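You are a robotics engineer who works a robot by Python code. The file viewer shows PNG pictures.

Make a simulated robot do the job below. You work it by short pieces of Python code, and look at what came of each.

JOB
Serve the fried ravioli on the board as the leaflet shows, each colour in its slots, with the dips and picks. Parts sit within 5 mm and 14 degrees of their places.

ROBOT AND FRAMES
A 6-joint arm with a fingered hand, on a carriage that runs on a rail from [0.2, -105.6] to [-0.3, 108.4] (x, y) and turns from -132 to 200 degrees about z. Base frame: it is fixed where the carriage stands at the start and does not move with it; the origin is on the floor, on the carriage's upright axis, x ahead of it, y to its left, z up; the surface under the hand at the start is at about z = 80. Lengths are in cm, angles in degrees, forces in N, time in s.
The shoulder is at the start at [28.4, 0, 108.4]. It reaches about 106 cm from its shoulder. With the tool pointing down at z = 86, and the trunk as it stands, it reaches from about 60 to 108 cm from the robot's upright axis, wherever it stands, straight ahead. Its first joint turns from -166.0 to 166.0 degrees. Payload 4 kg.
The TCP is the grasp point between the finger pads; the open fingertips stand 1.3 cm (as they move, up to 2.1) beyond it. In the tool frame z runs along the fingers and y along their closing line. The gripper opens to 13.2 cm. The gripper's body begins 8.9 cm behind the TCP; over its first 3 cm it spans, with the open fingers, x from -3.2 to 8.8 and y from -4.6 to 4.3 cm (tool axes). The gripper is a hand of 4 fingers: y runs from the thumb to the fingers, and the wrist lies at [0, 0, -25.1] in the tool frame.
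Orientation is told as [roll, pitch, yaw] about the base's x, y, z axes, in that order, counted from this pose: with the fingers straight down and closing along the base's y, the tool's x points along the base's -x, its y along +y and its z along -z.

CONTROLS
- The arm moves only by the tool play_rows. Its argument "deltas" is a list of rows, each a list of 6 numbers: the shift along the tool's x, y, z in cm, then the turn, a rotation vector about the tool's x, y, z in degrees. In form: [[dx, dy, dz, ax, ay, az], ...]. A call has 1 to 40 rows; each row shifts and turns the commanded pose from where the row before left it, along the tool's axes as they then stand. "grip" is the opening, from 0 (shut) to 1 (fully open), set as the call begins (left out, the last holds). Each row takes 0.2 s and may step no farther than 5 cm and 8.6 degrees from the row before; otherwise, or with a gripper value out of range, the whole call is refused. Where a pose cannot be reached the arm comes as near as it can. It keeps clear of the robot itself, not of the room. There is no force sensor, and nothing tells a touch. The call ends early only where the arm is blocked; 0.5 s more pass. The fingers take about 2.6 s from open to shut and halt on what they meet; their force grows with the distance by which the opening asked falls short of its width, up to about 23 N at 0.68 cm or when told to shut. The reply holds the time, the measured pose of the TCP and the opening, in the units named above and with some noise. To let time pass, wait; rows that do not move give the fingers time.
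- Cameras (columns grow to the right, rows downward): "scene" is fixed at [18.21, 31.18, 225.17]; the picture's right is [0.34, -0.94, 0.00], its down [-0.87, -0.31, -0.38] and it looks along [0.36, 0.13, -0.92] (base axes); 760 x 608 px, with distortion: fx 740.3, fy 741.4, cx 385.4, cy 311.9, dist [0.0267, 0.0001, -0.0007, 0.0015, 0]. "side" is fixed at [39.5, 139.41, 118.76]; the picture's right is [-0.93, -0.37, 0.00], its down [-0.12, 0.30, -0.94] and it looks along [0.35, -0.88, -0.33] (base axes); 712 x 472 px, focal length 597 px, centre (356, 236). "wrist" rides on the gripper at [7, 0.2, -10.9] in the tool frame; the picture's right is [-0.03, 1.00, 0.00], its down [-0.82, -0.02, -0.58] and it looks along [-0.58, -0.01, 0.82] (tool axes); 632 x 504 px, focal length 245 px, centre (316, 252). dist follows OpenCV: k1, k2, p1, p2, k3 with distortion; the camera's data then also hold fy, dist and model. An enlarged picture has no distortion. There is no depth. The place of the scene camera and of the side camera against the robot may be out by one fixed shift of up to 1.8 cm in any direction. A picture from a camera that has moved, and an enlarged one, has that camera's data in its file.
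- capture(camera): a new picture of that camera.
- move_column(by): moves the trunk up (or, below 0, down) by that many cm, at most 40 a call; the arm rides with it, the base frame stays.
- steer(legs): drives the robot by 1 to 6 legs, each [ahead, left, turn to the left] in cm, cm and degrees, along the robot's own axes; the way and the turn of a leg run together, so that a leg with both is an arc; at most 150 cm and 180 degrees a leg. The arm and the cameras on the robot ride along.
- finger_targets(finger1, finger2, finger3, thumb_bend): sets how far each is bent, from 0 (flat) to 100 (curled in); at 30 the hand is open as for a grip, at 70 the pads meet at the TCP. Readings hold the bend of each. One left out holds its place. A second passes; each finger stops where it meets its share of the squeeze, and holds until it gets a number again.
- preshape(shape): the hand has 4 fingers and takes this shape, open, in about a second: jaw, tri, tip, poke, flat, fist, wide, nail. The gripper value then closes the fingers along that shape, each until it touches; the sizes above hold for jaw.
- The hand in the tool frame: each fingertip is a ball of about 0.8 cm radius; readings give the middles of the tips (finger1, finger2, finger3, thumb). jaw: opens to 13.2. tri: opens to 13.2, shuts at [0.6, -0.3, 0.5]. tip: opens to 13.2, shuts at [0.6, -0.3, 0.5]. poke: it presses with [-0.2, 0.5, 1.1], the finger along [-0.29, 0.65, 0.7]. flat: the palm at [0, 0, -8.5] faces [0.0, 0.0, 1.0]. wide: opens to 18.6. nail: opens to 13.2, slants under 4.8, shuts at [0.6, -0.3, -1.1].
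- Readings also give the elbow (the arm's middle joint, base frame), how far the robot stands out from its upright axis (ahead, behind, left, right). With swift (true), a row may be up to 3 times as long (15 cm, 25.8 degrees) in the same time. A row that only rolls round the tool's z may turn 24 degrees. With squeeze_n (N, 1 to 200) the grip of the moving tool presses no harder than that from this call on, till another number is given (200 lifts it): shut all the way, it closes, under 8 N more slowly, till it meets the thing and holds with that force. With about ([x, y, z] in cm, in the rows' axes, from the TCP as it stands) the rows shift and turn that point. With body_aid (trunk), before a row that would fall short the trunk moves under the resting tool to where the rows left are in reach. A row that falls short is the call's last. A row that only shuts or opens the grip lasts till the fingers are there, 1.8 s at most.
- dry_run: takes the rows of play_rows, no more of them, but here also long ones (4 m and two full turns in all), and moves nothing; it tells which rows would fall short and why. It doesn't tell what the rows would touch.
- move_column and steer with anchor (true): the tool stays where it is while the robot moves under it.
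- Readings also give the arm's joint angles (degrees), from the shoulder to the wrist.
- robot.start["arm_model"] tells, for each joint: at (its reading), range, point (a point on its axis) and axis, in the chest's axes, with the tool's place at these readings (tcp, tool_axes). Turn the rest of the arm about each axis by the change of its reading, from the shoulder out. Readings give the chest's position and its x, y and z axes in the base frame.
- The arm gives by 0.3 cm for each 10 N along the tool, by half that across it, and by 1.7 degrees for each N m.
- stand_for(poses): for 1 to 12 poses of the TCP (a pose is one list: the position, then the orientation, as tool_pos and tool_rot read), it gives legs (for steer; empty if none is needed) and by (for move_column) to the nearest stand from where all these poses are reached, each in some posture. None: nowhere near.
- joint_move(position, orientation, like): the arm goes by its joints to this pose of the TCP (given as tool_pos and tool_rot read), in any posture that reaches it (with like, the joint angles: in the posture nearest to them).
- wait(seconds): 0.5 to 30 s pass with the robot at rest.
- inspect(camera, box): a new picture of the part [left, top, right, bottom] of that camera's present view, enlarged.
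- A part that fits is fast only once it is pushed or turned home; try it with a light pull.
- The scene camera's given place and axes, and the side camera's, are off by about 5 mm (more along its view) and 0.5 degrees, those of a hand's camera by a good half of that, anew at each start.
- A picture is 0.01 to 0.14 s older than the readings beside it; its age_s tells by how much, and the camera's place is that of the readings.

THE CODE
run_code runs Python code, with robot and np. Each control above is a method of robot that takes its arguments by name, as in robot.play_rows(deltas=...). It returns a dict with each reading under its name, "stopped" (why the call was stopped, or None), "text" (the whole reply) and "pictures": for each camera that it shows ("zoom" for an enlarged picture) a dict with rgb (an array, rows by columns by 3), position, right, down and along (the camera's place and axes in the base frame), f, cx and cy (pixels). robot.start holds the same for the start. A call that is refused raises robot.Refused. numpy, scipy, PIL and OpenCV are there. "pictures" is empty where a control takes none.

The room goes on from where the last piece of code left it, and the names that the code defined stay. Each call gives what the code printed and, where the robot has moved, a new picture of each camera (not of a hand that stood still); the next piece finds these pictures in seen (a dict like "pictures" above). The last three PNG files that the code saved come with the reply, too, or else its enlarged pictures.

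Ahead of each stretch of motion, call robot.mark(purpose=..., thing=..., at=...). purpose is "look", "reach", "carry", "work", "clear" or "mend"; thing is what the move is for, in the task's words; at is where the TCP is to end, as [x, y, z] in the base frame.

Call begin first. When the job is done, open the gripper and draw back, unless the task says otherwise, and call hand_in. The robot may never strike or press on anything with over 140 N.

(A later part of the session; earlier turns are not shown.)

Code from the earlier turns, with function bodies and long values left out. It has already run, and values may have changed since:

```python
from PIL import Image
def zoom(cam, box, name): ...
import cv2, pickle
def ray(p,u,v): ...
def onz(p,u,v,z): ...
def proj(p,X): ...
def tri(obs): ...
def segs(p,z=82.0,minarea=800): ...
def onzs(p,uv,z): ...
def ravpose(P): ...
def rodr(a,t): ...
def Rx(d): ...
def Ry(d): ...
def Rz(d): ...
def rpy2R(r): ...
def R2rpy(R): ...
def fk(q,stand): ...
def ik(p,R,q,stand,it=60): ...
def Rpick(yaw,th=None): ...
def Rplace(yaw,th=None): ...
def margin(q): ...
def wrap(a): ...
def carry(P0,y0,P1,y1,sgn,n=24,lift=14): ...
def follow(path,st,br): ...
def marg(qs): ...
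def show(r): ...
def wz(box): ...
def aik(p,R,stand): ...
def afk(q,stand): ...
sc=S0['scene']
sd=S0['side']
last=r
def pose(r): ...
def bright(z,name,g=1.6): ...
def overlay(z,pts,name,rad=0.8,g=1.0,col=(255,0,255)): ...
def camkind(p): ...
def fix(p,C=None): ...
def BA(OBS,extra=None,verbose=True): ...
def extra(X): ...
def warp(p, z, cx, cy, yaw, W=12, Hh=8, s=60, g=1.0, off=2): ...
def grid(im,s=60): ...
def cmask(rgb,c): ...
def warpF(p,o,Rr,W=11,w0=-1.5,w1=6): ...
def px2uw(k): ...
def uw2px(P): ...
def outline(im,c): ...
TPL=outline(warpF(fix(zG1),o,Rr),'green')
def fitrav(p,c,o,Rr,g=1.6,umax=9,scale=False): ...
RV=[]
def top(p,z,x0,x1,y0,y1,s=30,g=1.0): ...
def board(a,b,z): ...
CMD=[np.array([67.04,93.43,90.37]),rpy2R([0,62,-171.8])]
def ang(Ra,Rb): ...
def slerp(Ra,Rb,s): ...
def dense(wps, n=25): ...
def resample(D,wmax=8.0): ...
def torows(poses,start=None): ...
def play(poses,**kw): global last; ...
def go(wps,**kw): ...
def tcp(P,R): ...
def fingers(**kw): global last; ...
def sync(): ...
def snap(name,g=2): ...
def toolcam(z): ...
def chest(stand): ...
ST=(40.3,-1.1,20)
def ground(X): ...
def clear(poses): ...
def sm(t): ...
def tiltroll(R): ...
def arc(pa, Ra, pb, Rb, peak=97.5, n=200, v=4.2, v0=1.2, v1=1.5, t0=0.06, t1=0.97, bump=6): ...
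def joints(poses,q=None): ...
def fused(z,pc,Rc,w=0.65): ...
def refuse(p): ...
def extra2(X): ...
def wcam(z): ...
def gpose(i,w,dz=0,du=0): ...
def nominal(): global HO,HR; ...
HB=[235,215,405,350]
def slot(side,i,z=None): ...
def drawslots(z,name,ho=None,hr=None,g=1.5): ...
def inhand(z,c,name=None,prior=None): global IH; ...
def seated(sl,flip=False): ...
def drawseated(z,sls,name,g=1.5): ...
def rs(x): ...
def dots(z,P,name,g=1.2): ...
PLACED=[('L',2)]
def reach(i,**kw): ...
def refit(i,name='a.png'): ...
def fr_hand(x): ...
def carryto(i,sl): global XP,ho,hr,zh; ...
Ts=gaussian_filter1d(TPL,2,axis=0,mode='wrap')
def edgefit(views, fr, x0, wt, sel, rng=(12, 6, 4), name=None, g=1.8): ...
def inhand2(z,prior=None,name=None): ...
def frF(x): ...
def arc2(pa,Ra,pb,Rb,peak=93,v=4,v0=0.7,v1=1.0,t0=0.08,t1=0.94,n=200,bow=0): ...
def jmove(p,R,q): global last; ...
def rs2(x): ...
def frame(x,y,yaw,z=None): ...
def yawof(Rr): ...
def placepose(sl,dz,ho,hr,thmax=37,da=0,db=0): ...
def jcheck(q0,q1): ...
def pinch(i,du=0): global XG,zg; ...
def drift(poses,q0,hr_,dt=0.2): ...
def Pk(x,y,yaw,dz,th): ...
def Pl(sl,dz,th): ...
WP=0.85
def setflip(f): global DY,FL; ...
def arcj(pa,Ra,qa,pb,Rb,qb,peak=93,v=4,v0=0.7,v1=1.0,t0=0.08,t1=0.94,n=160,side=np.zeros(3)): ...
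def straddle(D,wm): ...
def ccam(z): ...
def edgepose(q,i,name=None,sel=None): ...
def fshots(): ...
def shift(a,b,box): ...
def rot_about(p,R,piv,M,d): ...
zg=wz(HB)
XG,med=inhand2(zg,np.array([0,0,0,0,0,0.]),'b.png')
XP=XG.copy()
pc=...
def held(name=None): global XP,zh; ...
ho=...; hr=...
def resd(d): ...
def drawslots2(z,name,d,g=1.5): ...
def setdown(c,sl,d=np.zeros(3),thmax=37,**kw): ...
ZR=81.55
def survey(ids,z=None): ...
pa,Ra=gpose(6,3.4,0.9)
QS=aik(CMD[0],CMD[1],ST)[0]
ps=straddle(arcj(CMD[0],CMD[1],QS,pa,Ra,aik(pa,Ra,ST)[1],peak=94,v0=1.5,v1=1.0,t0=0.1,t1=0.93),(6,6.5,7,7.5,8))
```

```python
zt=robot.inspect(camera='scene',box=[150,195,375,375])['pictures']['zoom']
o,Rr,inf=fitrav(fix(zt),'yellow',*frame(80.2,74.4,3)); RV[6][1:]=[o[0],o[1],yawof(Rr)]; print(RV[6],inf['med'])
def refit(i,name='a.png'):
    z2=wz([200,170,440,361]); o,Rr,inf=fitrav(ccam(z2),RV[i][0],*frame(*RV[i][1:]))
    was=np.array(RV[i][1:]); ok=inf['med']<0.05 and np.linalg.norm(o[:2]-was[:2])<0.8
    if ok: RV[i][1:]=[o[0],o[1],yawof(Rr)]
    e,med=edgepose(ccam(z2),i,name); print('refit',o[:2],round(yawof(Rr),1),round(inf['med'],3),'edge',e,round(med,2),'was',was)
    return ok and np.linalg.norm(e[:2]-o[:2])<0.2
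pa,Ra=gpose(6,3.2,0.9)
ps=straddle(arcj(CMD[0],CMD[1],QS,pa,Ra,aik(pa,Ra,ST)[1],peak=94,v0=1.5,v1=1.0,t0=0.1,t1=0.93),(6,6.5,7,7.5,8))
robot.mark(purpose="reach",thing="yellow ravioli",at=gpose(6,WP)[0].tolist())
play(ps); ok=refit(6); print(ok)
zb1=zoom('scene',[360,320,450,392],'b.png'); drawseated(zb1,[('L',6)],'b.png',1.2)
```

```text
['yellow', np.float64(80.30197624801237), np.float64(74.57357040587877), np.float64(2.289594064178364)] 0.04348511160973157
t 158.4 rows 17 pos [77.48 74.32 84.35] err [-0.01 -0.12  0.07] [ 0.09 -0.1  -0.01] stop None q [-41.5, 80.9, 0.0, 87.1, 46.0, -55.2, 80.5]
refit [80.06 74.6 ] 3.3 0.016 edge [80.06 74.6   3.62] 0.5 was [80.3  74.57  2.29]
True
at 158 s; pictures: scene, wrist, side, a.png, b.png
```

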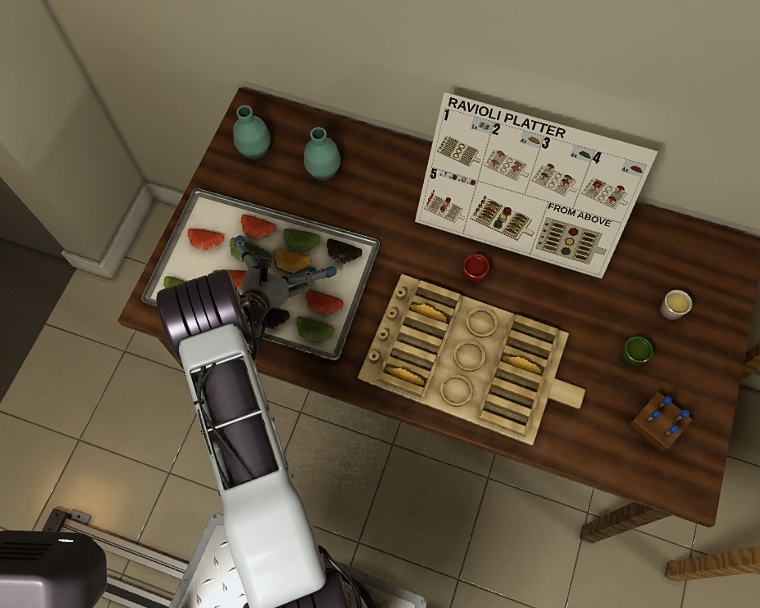

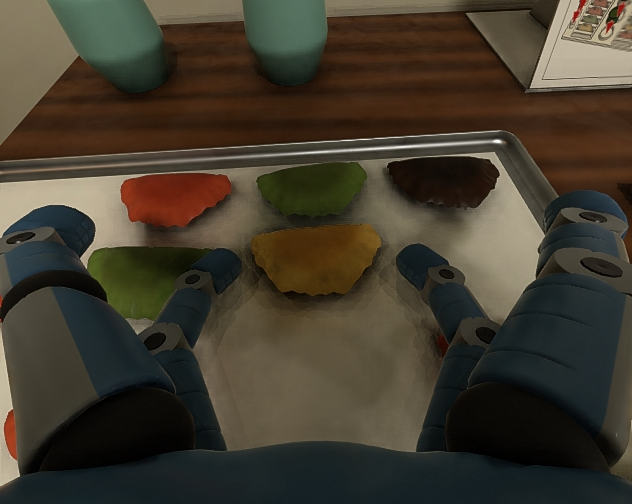

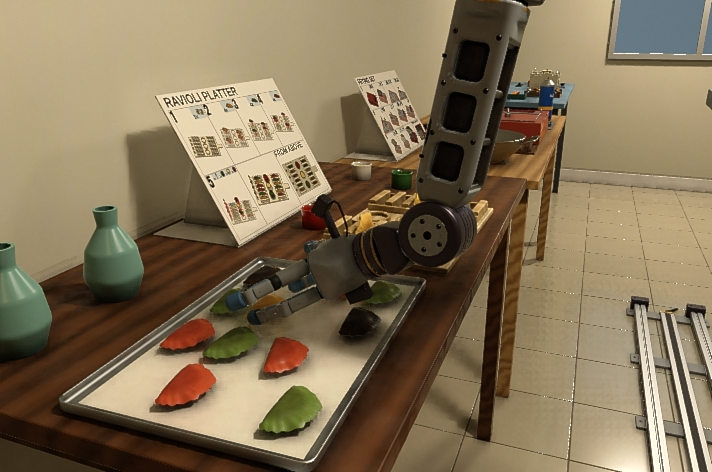

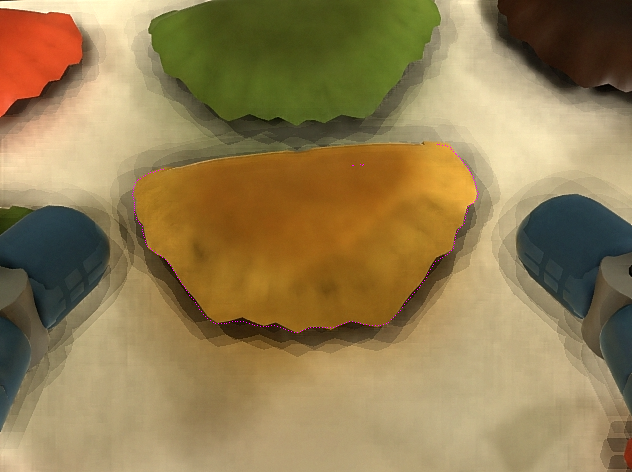

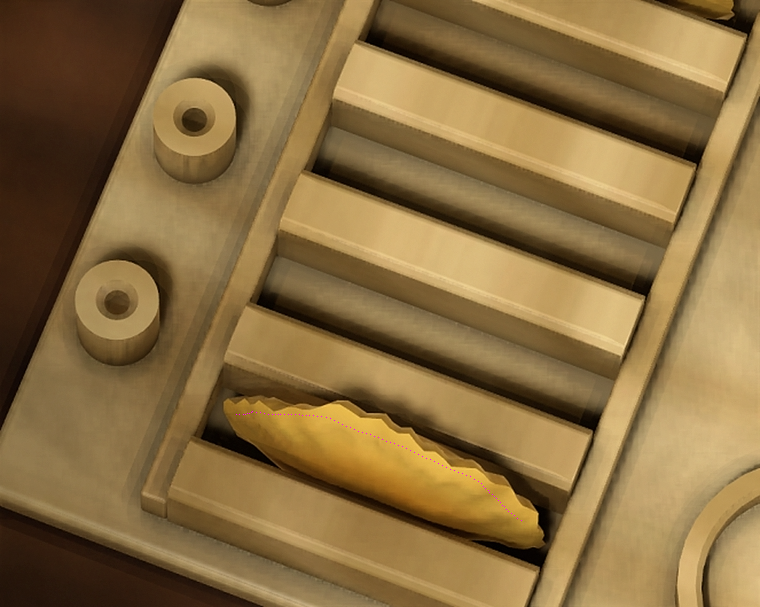

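```python
def pinch(i,du=0):
    go([gpose(i,2.1,0.05,du)+(0.7,),gpose(i,WP,0,du)+(0.45,)])
    r=fingers(finger2=52,finger3=52); t=np.array(r['fingertips'])
    global zg,XG; zg=wz(HB); XG,med=inhand2(zg,np.array([-0.05,-0.03,0.0,-2,0,0]),'a.png')
    print('gap',round(t[1,1]-t[2,1],2))
    return abs(t[1,1]-t[2,1]-9.25)<0.35 and abs(XG[1])<0.22 and abs(XG[5])<2.5
def carryto(i,sl,wmax=3.7,v=2.0):
    global ho,hr,XP,pc
    XP=XG.copy(); XP[3]=-6; xe=XP+[0,-0.06,-0.05,0,0,0]; ho,hr=fr_hand(xe)
    robot.mark(purpose="carry",thing=RV[i][0]+" ravioli",at=placepose(sl,0,ho,hr,36)[0].tolist())
    pb,Rb=placepose(sl,2.0,ho,hr,36)
    pc=resample(arc(CMD[0],CMD[1],pb,Rb,v=v,v0=0.5,v1=0.6,t0=0.07,t1=0.95,peak=96.5,bump=3),wmax=wmax); Q=joints(pc); c=clear(pc)
    print('rows',len(pc),'clear',c[4:-5].min().round(1),'q6max',Q[:,5].max().round(),'marg',marg(Q).min().round(),'step',np.abs(np.diff(Q,axis=0)).max().round(),'drift',drift(pc,Q[0],hr)[-1])
    assert c[4:-5].min()>0.5 and marg(Q).min()>1.5 and np.abs(np.diff(Q,axis=0)).max()<15
    k=len(pc)//2; play(pc[:k])
    if not held('a.png') or abs(XP[1])>0.28: print('CHECK'); return False
    play(pc[k:]); ok=held('a.png'); ho,hr=fr_hand(XP)
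    zQ=wz([130,60,490,347]); drawslots2(zQ,'b.png',np.zeros(3))
    u,v_=proj(fix(sd),slot(*sl,85))[0]; zP2=zoom('side',[int(u-40),int(v_-32),int(u+40),int(v_+21)],'c.png'); drawslots(zP2,'c.png',ho,hr)
    return ok
ok=pinch(6); print(ok)
if ok: print(carryto(6,('R',5)))
```

```text
t 159.8 rows 5 pos [79.67 74.46 83.52] err [ 0.06 -0.09  0.14] [0.04 0.2  0.19] stop None q [-39.9, 82.7, 0.0, 83.1, 44.0, -53.2, 79.1]
bend [2.0, 47.0, 47.0, 0.0] tips [[-1.75, 4.63, 0.47], [-1.74, -4.56, 0.58]] None
inhand [-0.09 -0.05 -0.05 -1.96 -0.2   0.31] med 0.51
gap 9.19
True
rows 56 clear 2.6 q6max -35.0 marg 14.0 step 4.0 drift [-0.03 -0.04 -0.08  0.07]
t 166.7 rows 28 pos [71.42 50.29 96.8 ] err [-0.03 -0.06 -0.03] [ 0.12  0.02 -0.08] stop None q [-17.1, 54.0, 0.0, 127.1, 16.3, -52.3, 1.9]
gap 9.19
inhand [-0.08 -0.12 -0.11 -7.48  0.16  0.19] med 0.47
t 172.8 rows 28 pos [62.49 21.67 85.62] err [ 0.22 -0.07 -0.  ] [-0.08  0.18  0.07] stop None q [25.1, 62.3, 0.0, 123.0, -21.8, -36.7, -93.9]
gap 9.19
inhand [-0.08 -0.13 -0.14 -7.55  0.47  0.2 ] med 0.45
True
at 173 s; pictures: scene, wrist, side, a.png, b.png, c.png
```

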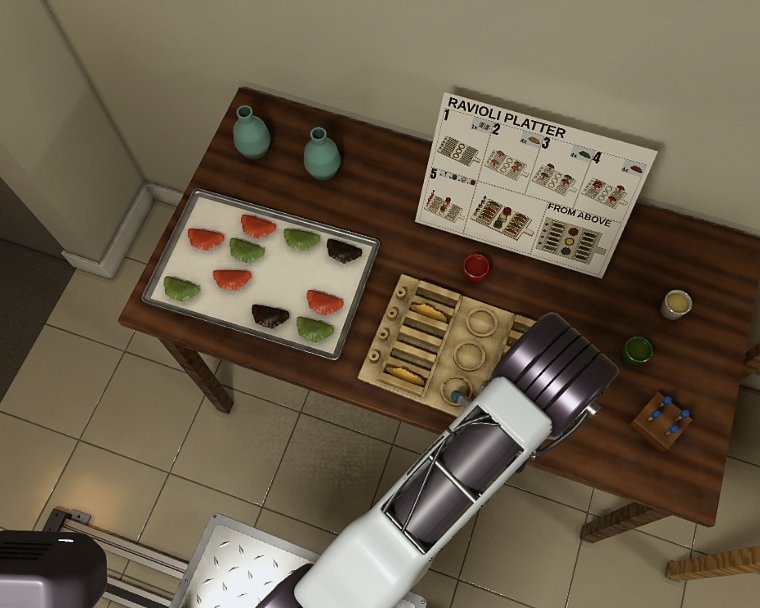

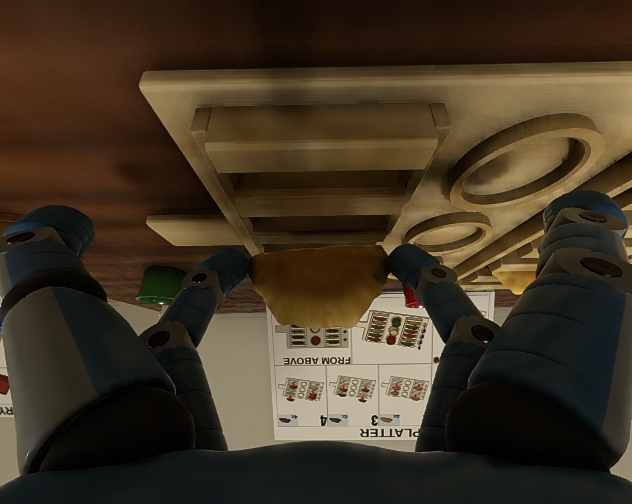

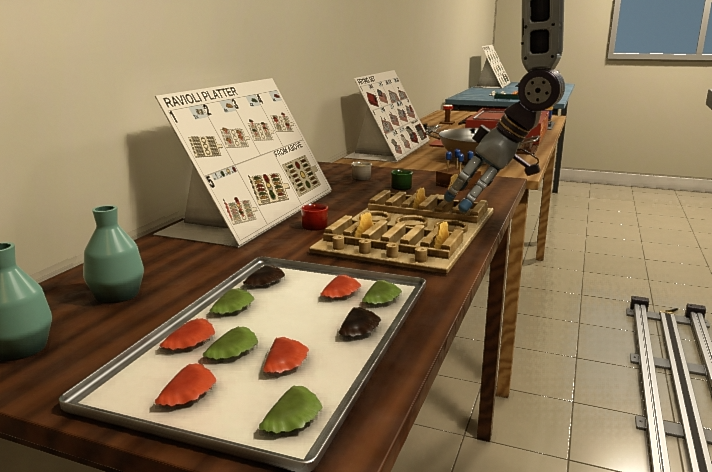

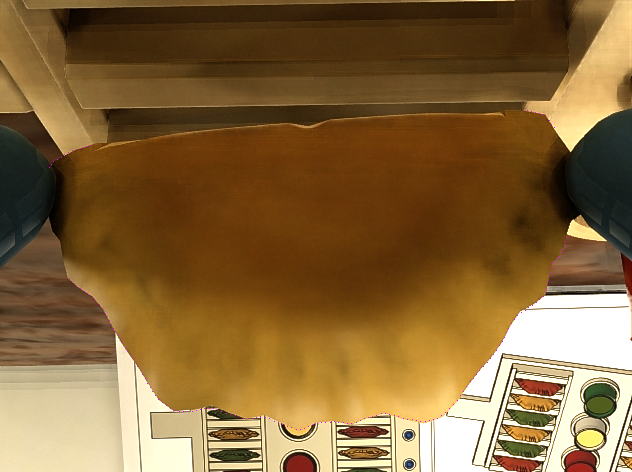

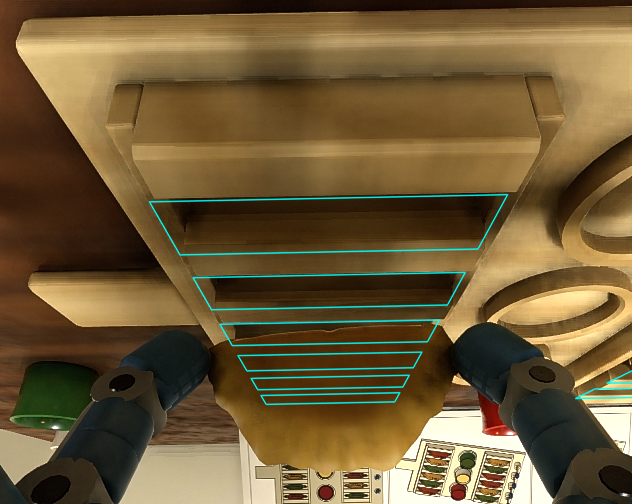

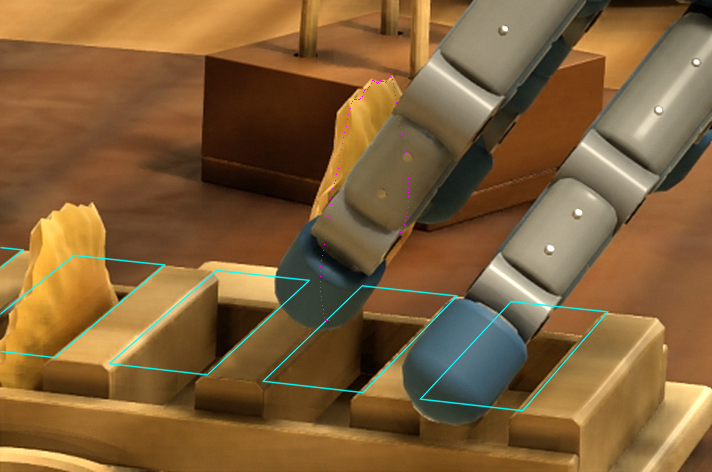

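```python
OPEN=45.0
def setdown(c,sl,d=np.zeros(3),thmax=36,da=-0.07,db=0):
    pa,Ra=placepose(sl,1.6,ho,hr,thmax,da,db); pb,Rb=placepose(sl,0,ho,hr,thmax,da,db); print('theta',round(tiltroll(Rb)[1],1))
    robot.mark(purpose="carry",thing=c+" ravioli",at=(pb-d).tolist())
    go([(pa-d,Ra,0.5),(pb-d,Rb,0.45)]); t=np.array(last['fingertips']); print('gap',round(t[1,1]-t[2,1],2))
    robot.mark(purpose="clear",thing=c+" ravioli",at=(CMD[0]+[0,0,4]).tolist())
    fingers(finger2=OPEN,finger3=OPEN); PLACED.append(sl)
    z=wz(HB); q=ccam(z); q['position']=q['position']+d; o,Rr=seated(sl); o=o+[0,0,0.2]
    im=np.clip(z['rgb'].astype(float)*2,0,255).astype(np.uint8)
    for uv in proj(q,o+TPL[TPL[:,1]>2.3]@Rr[:,:2].T)[::5]: cv2.circle(im,tuple(uv.round().astype(int).tolist()),1,(255,0,255),-1)
    Image.fromarray(im).save('b.png')
    x,med=edgefit([q],lambda x:(o+Rr@np.array([x[0],x[1],0]),Rr@Rz(x[2])),np.zeros(3),np.array([1,1,.1]),Ts[:,1]>3.0,rng=(24,10,4))
    print('seat du,dw,roll',x,round(med,2)); return abs(x[1])<0.25 and abs(x[2])<4
def reach(i,**kw):
    robot.mark(purpose="reach",thing=RV[i][0]+" ravioli",at=gpose(i,WP)[0].tolist())
    pa,Ra=gpose(i,3.2,0.9)
    ps=resample(arc(CMD[0],CMD[1],pa,Ra,v0=1.5,v1=1.0,t0=0.07,t1=0.94)); Q=joints(ps); c=clear(ps)
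    print('clear',c[2:-2].min().round(1),'q6max',Q[:,5].max().round(),'marg',marg(Q).min().round(),'step',np.abs(np.diff(Q,axis=0)).max().round())
    assert c[2:-2].min()>0.5 and marg(Q).min()>1.5 and np.abs(np.diff(Q,axis=0)).max()<25
    play(ps,**kw)
    return refit(i)
def seatshot(sl,name='c.png'):
    u,v_=proj(fix(sc),slot(*sl))[0]; z=zoom('scene',[int(u-45),int(v_-36),int(u+45),int(v_+36)],name); drawseated(z,[sl],name,1.2)
ok=setdown('yellow',('R',5)); print(ok)
if ok: print(reach(10)); seatshot(('R',5))
```

```text
theta 33.6
t 174.1 rows 5 pos [62.26 21.59 83.66] err [ 0.08 -0.18  0.09] [ 0.01  0.16 -0.09] stop None q [25.2, 65.6, 0.0, 122.0, -20.7, -40.5, -94.9]
gap 9.19
bend [2.0, 45.0, 45.0, 0.0] tips [[-1.8, 4.96, 0.63], [-1.79, -4.97, 0.58]] None
seat du,dw,roll [ 0.03 -0.09 -0.13] 0.41
True
clear 2.3 q6max -39.0 marg 11.0 step 8.0
t 181.2 rows 28 pos [76.28 84.79 84.22] err [-0.1   0.04 -0.06] [ 0.09 -0.01  0.04] stop None q [-51.1, 86.2, 0.0, 68.0, 71.4, -52.4, 62.7]
refit [79.17 84.68] -1.6 0.018 edge [79.18 84.68 -2.03] 0.46 was [79.18 84.59 -3.76]
True
at 181 s; pictures: scene, wrist, side, b.png, a.png, c.png
```

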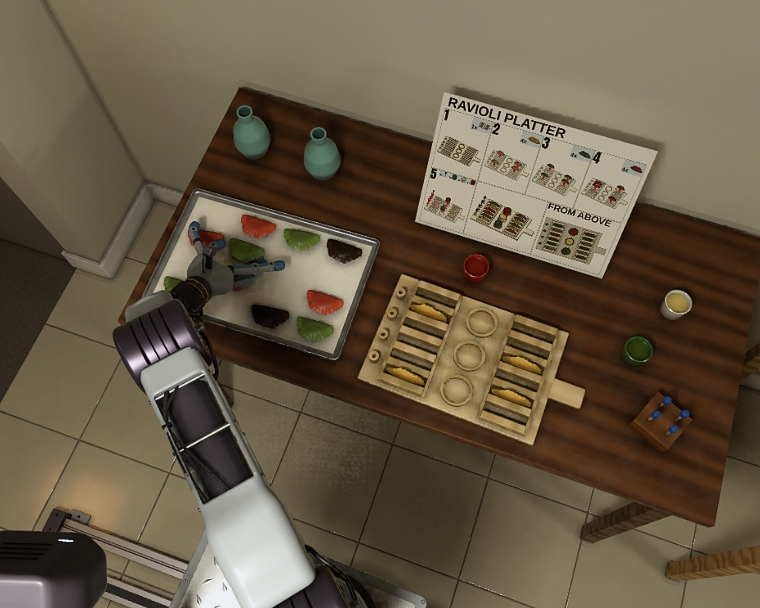

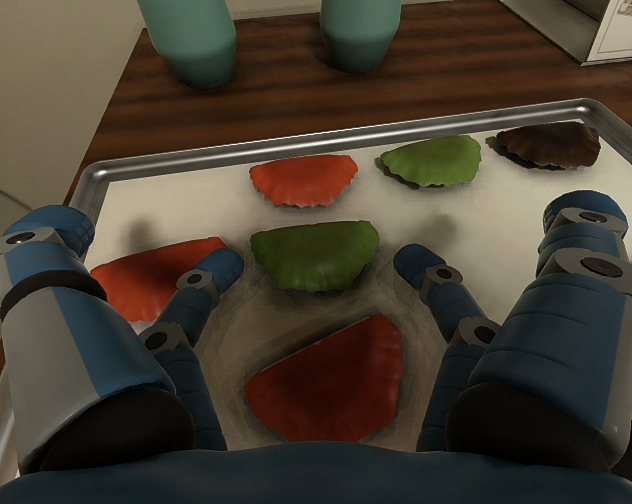

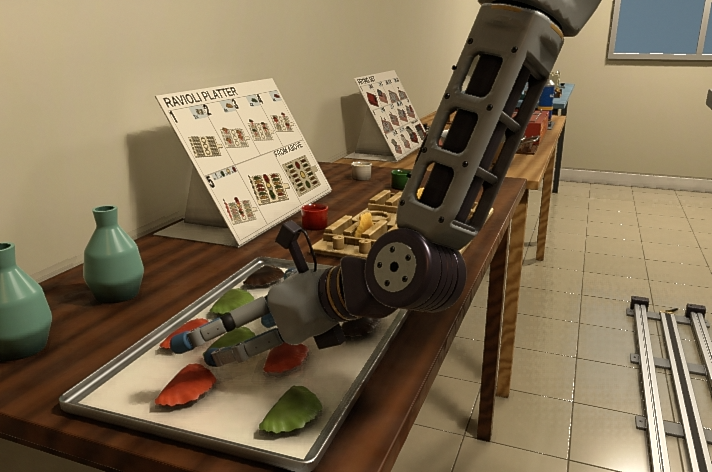

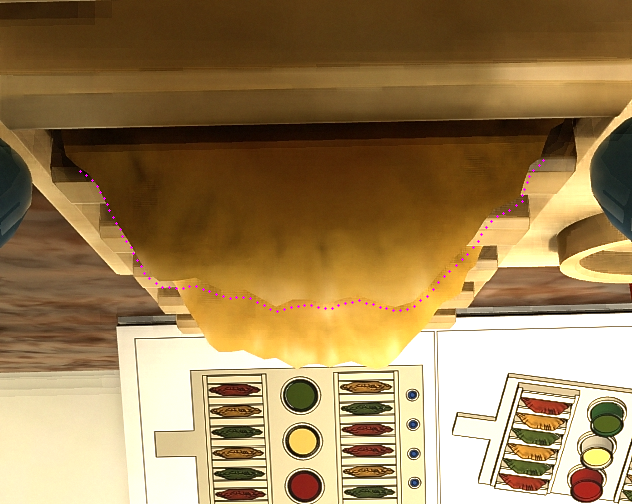

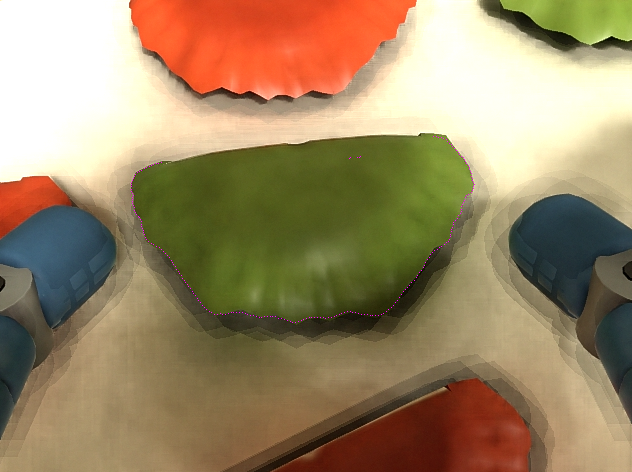

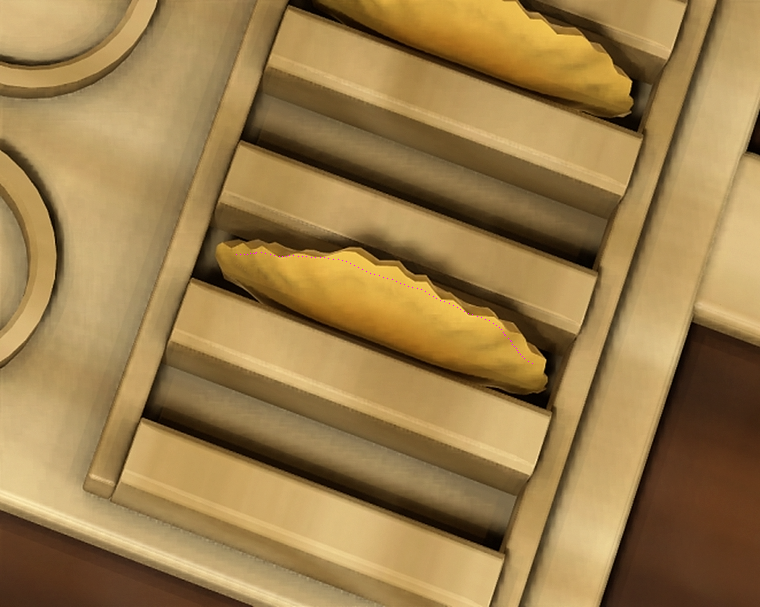

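```python
ok=pinch(10); print(ok)
if ok: print(carryto(10,('L',1)))
```

```text
t 182.6 rows 5 pos [78.59 84.67 83.51] err [-0.12 -0.    0.13] [0.14 0.09 0.26] stop None q [-49.0, 88.0, 0.0, 64.5, 68.2, -49.9, 61.6]
bend [2.0, 47.0, 47.0, 0.0] tips [[-1.8, 4.59, 0.61], [-1.77, -4.6, 0.61]] None
inhand [-0.08 -0.03 -0.09 -2.13  0.22 -0.26] med 0.5
gap 9.19
True
rows 56 clear 3.2 q6max -20.0 marg 31.0 step 3.0 drift [-0.02 -0.04 -0.04  0.05]
t 189.4 rows 28 pos [78.33 65.57 97.01] err [-0.17  0.02  0.18] [ 0.19 -0.21 -0.03] stop None q [-32.0, 58.2, 0.0, 105.3, 44.5, -38.4, -13.5]
gap 9.19
inhand [-0.07 -0.08 -0.14 -7.07  0.48 -0.32] med 0.46
t 195.4 rows 28 pos [77.36 42.35 85.78] err [-0.    0.1   0.16] [ 0.25 -0.11  0.04] stop None q [-4.6, 64.5, 0.0, 105.3, 6.5, -22.0, -91.7]
gap 9.19
inhand [-0.07 -0.09 -0.15 -6.98  0.57 -0.22] med 0.46
True
at 195 s; pictures: scene, wrist, side, a.png, b.png, c.png
```

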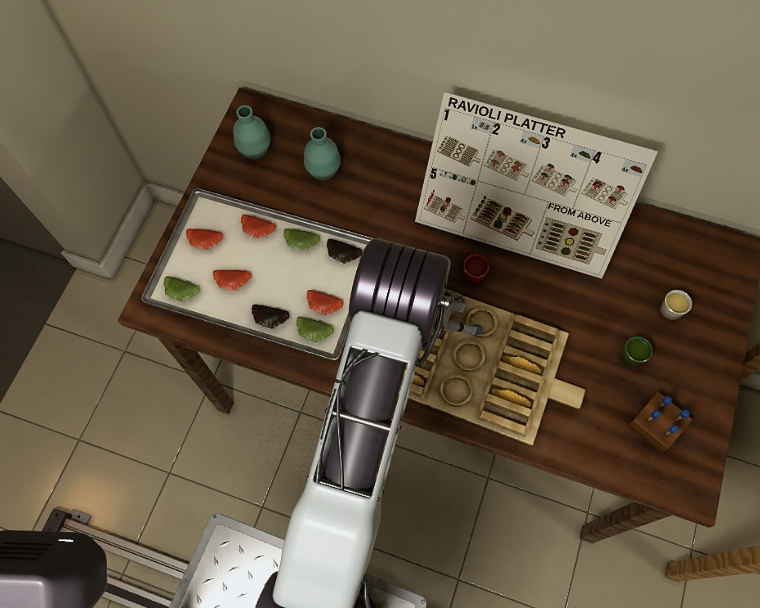

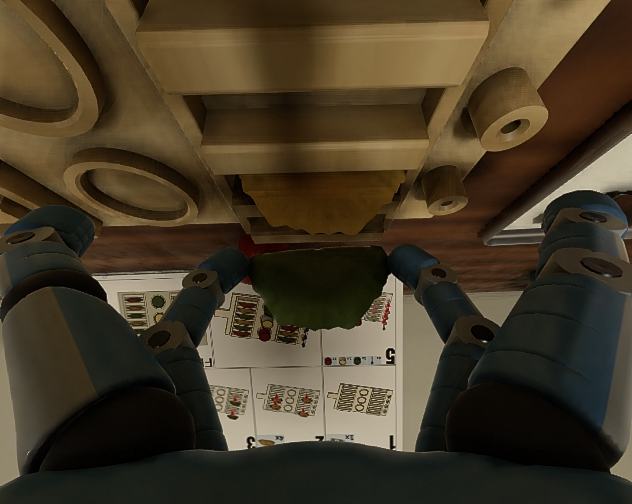

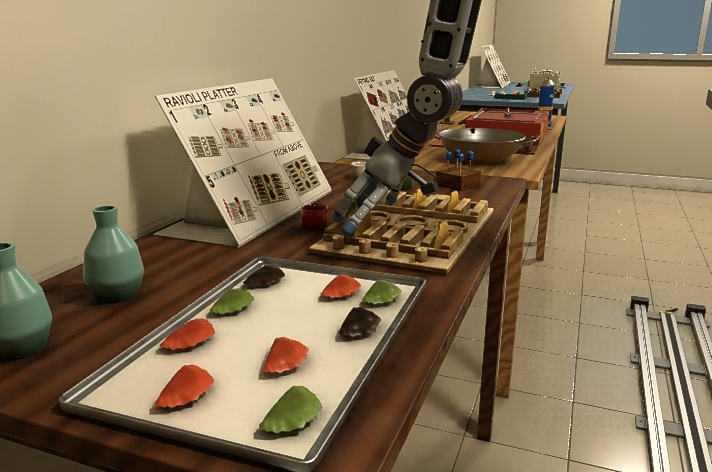

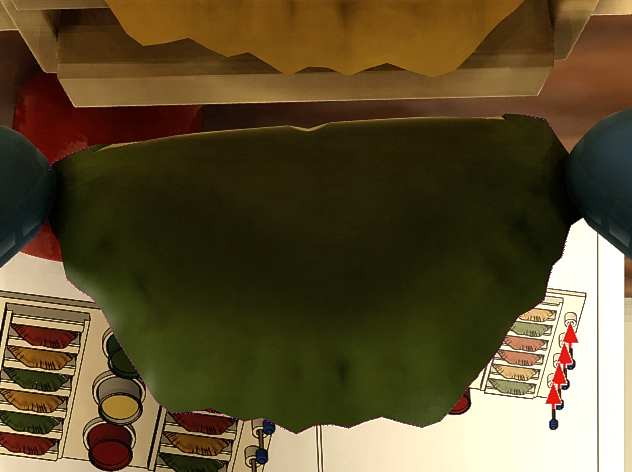

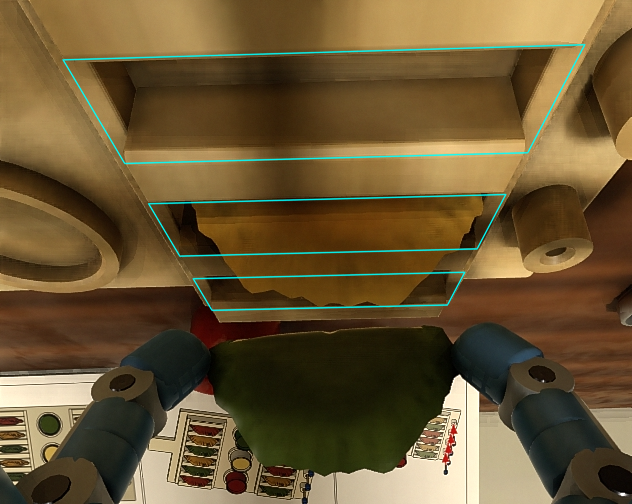

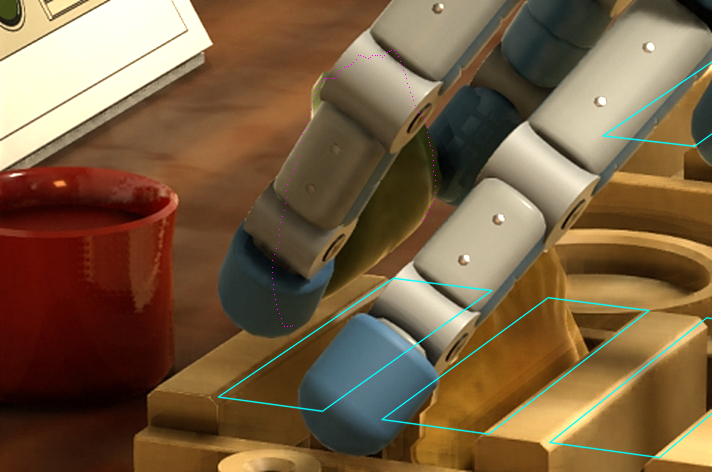

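```python
ok=setdown('green',('L',1)); print(ok)
if ok: print(reach(11)); seatshot(('L',1))
```

```text
theta 33.0
t 196.9 rows 5 pos [77.32 42.28 83.74] err [0.03 0.01 0.15] [0.   0.1  0.36] stop None q [-4.8, 67.1, 0.0, 104.1, 6.9, -24.1, -92.0]
gap 9.19
bend [2.0, 45.0, 45.0, 0.0] tips [[-1.78, 5.02, 0.63], [-1.84, -5.01, 0.63]] None
seat du,dw,roll [-0.04 -0.17 -0.26] 0.54
True
clear 2.4 q6max -22.0 marg 35.0 step 8.0
t 203.7 rows 27 pos [83.09 74.34 84.33] err [ 0.08 -0.06  0.05] [-0.13 -0.11 -0.13] stop None q [-36.8, 82.8, 0.0, 79.6, 39.2, -49.7, 77.6]
refit [85.55 74.67] 7.9 0.04 edge [85.61 74.65  7.06] 0.48 was [85.8  74.74  6.56]
True
at 204 s; pictures: scene, wrist, side, b.png, a.png, c.png
```

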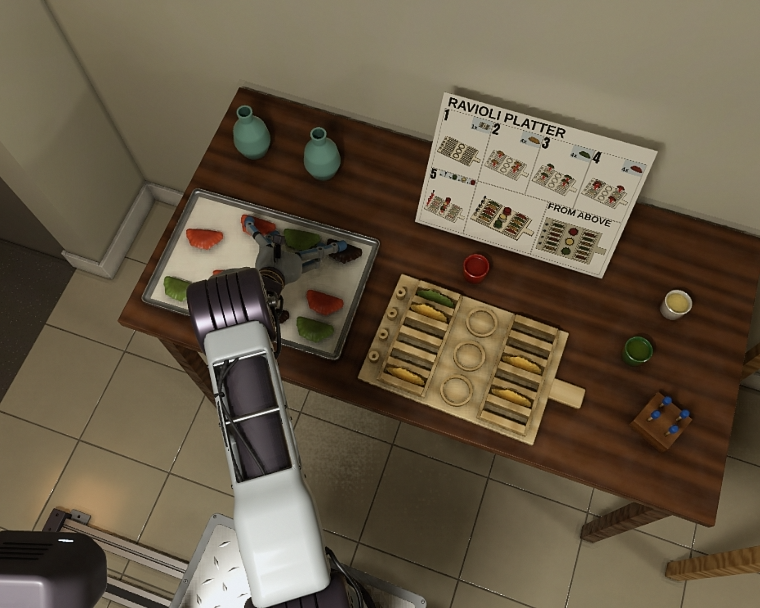

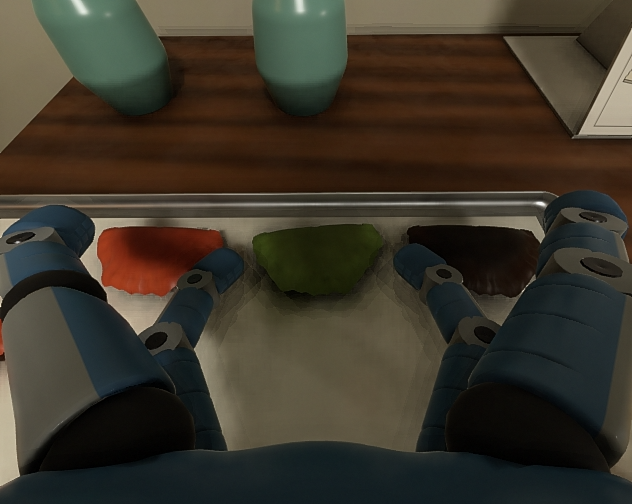

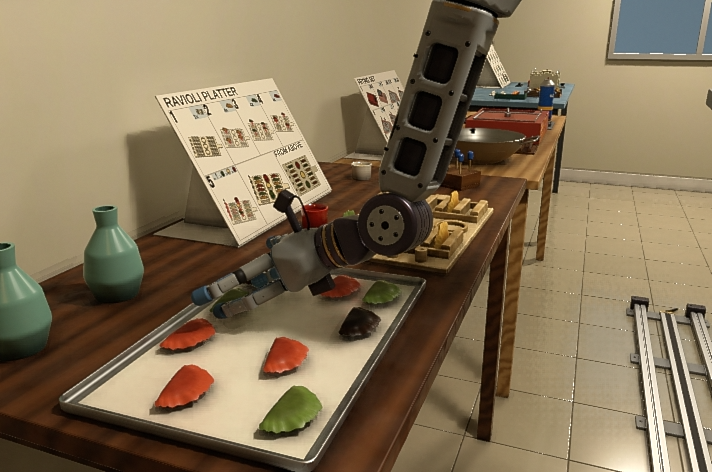

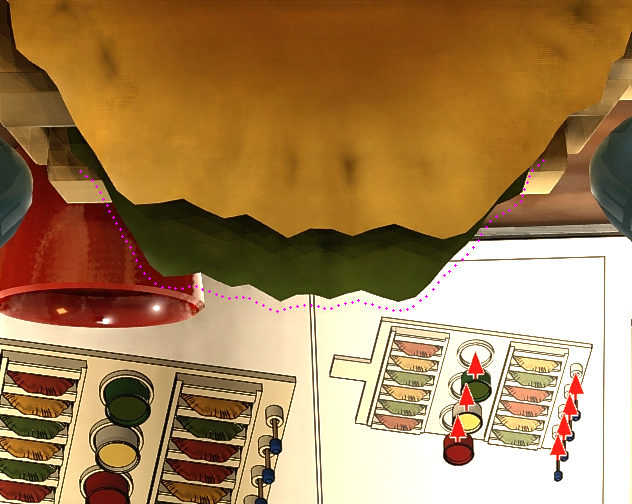

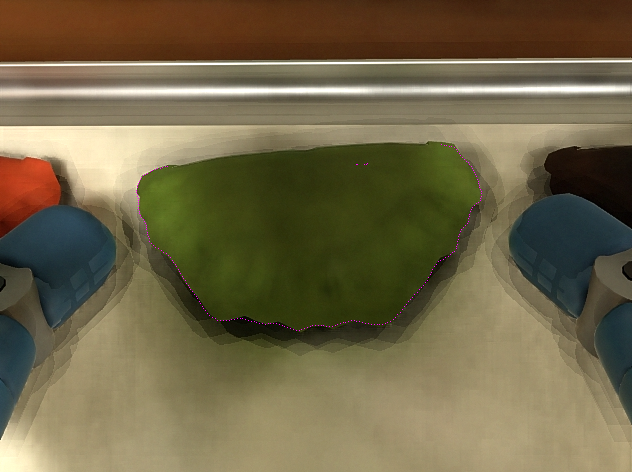

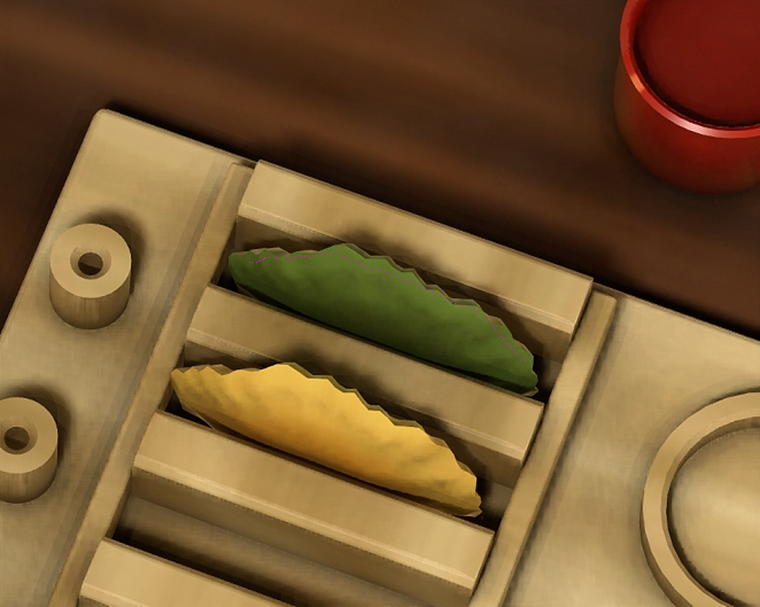

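```python
RV[11][1:]=[85.6,74.66,7.2]
ok=pinch(11); print(ok)
if ok: print(carryto(11,('R',2)))
```

```text
t 205.1 rows 5 pos [85.17 74.65 83.35] err [ 0.03  0.07 -0.03] [-0.17 -0.01  0.04] stop None q [-35.5, 85.0, 0.0, 74.6, 38.0, -47.1, 76.1]
bend [2.0, 47.0, 47.0, 0.0] tips [[-1.76, 4.61, 0.59], [-1.81, -4.57, 0.64]] None
inhand [-0.07 -0.1  -0.03 -2.41 -0.08 -0.36] med 0.45
gap 9.18
True
rows 55 clear 2.6 q6max -22.0 marg 29.0 step 3.0 drift [-0.04 -0.04 -0.06  0.06]
t 212.0 rows 27 pos [79.73 50.77 97.01] err [ 0.06 -0.    0.15] [0.2  0.05 0.03] stop None q [-14.0, 56.0, 0.0, 114.2, 13.2, -42.1, 0.8]
gap 9.18
inhand [-0.06 -0.15 -0.04 -6.65  0.04 -0.43] med 0.45
t 218.0 rows 28 pos [72.98 21.43 85.6 ] err [-0.1   0.03 -0.02] [-0.09 -0.11  0.13] stop None q [19.9, 64.1, 0.0, 107.0, -26.3, -23.9, -82.7]
gap 9.18
inhand [-0.07 -0.16 -0.05 -6.49  0.11 -0.38] med 0.43
True
at 218 s; pictures: scene, wrist, side, a.png, b.png, c.png
```

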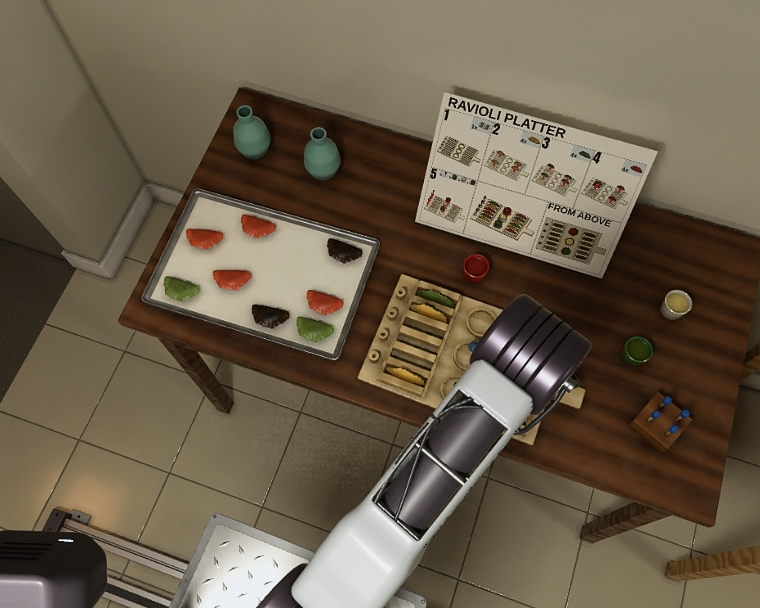

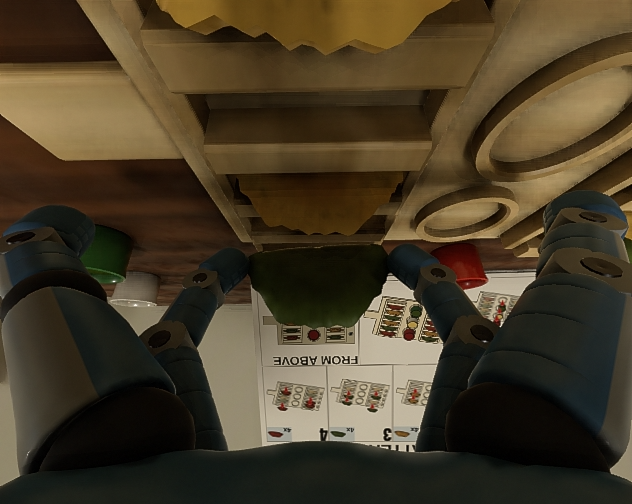

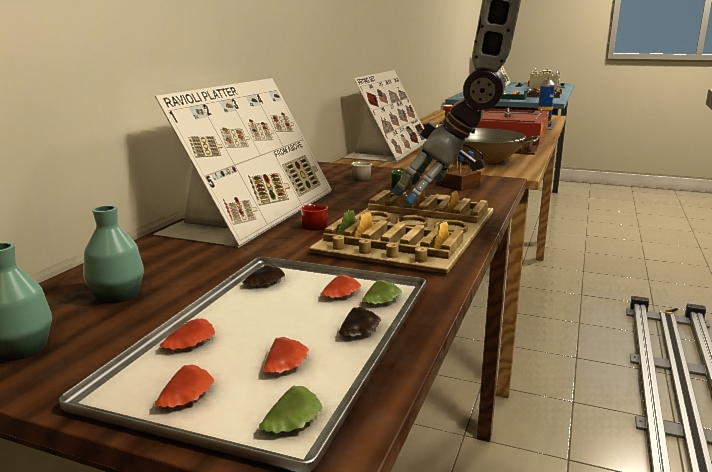

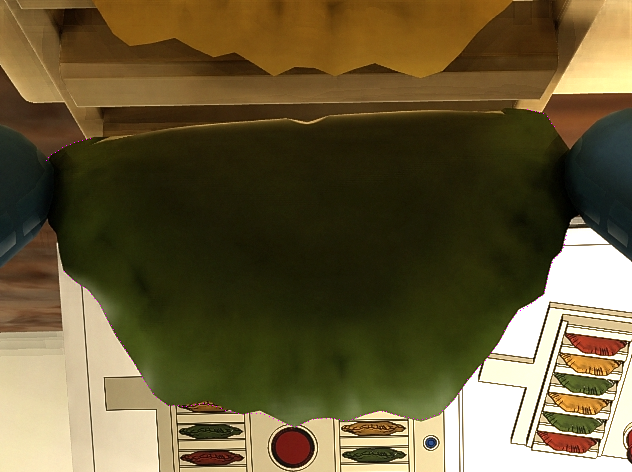

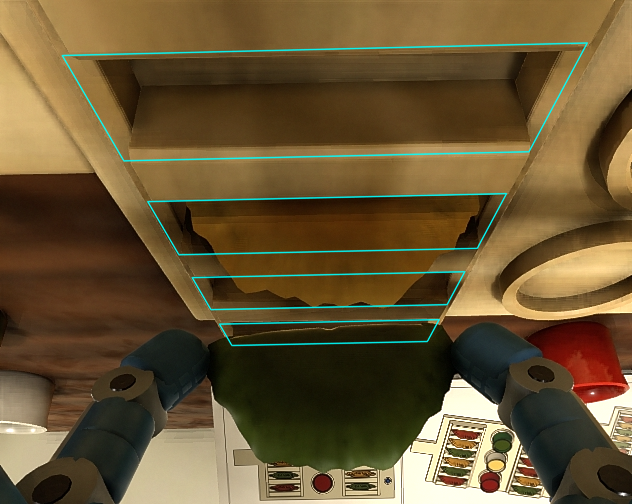

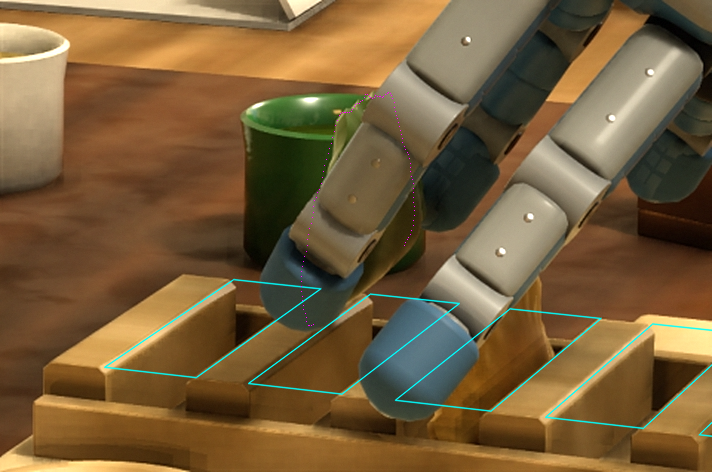

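```python
ok=setdown('green',('R',2)); print(ok)
if ok: print(reach(8)); seatshot(('R',2))
```

```text
theta 32.5
t 219.5 rows 5 pos [73.01 21.43 83.69] err [-0.04  0.03  0.08] [-0.   -0.11  0.24] stop None q [20.0, 66.8, 0.0, 105.5, -25.6, -25.5, -83.6]
gap 9.18
bend [2.0, 45.0, 45.0, 0.0] tips [[-1.75, 4.93, 0.53], [-1.79, -4.84, 0.49]] None
seat du,dw,roll [ 0.04 -0.16 -0.23] 0.63
True
clear 2.2 q6max -23.0 marg 13.0 step 8.0
t 226.4 rows 28 pos [64.21 64.04 84.4 ] err [-0.08 -0.04  0.12] [-0.22  0.11  0.18] stop None q [-42.9, 78.8, 0.0, 114.4, 40.0, -73.9, 99.2]
refit [67.02 64.24] 1.4 0.016 edge [67.1  64.25  1.55] 0.77 was [67.1  64.17  1.47]
True
at 226 s; pictures: scene, wrist, side, b.png, a.png, c.png
```

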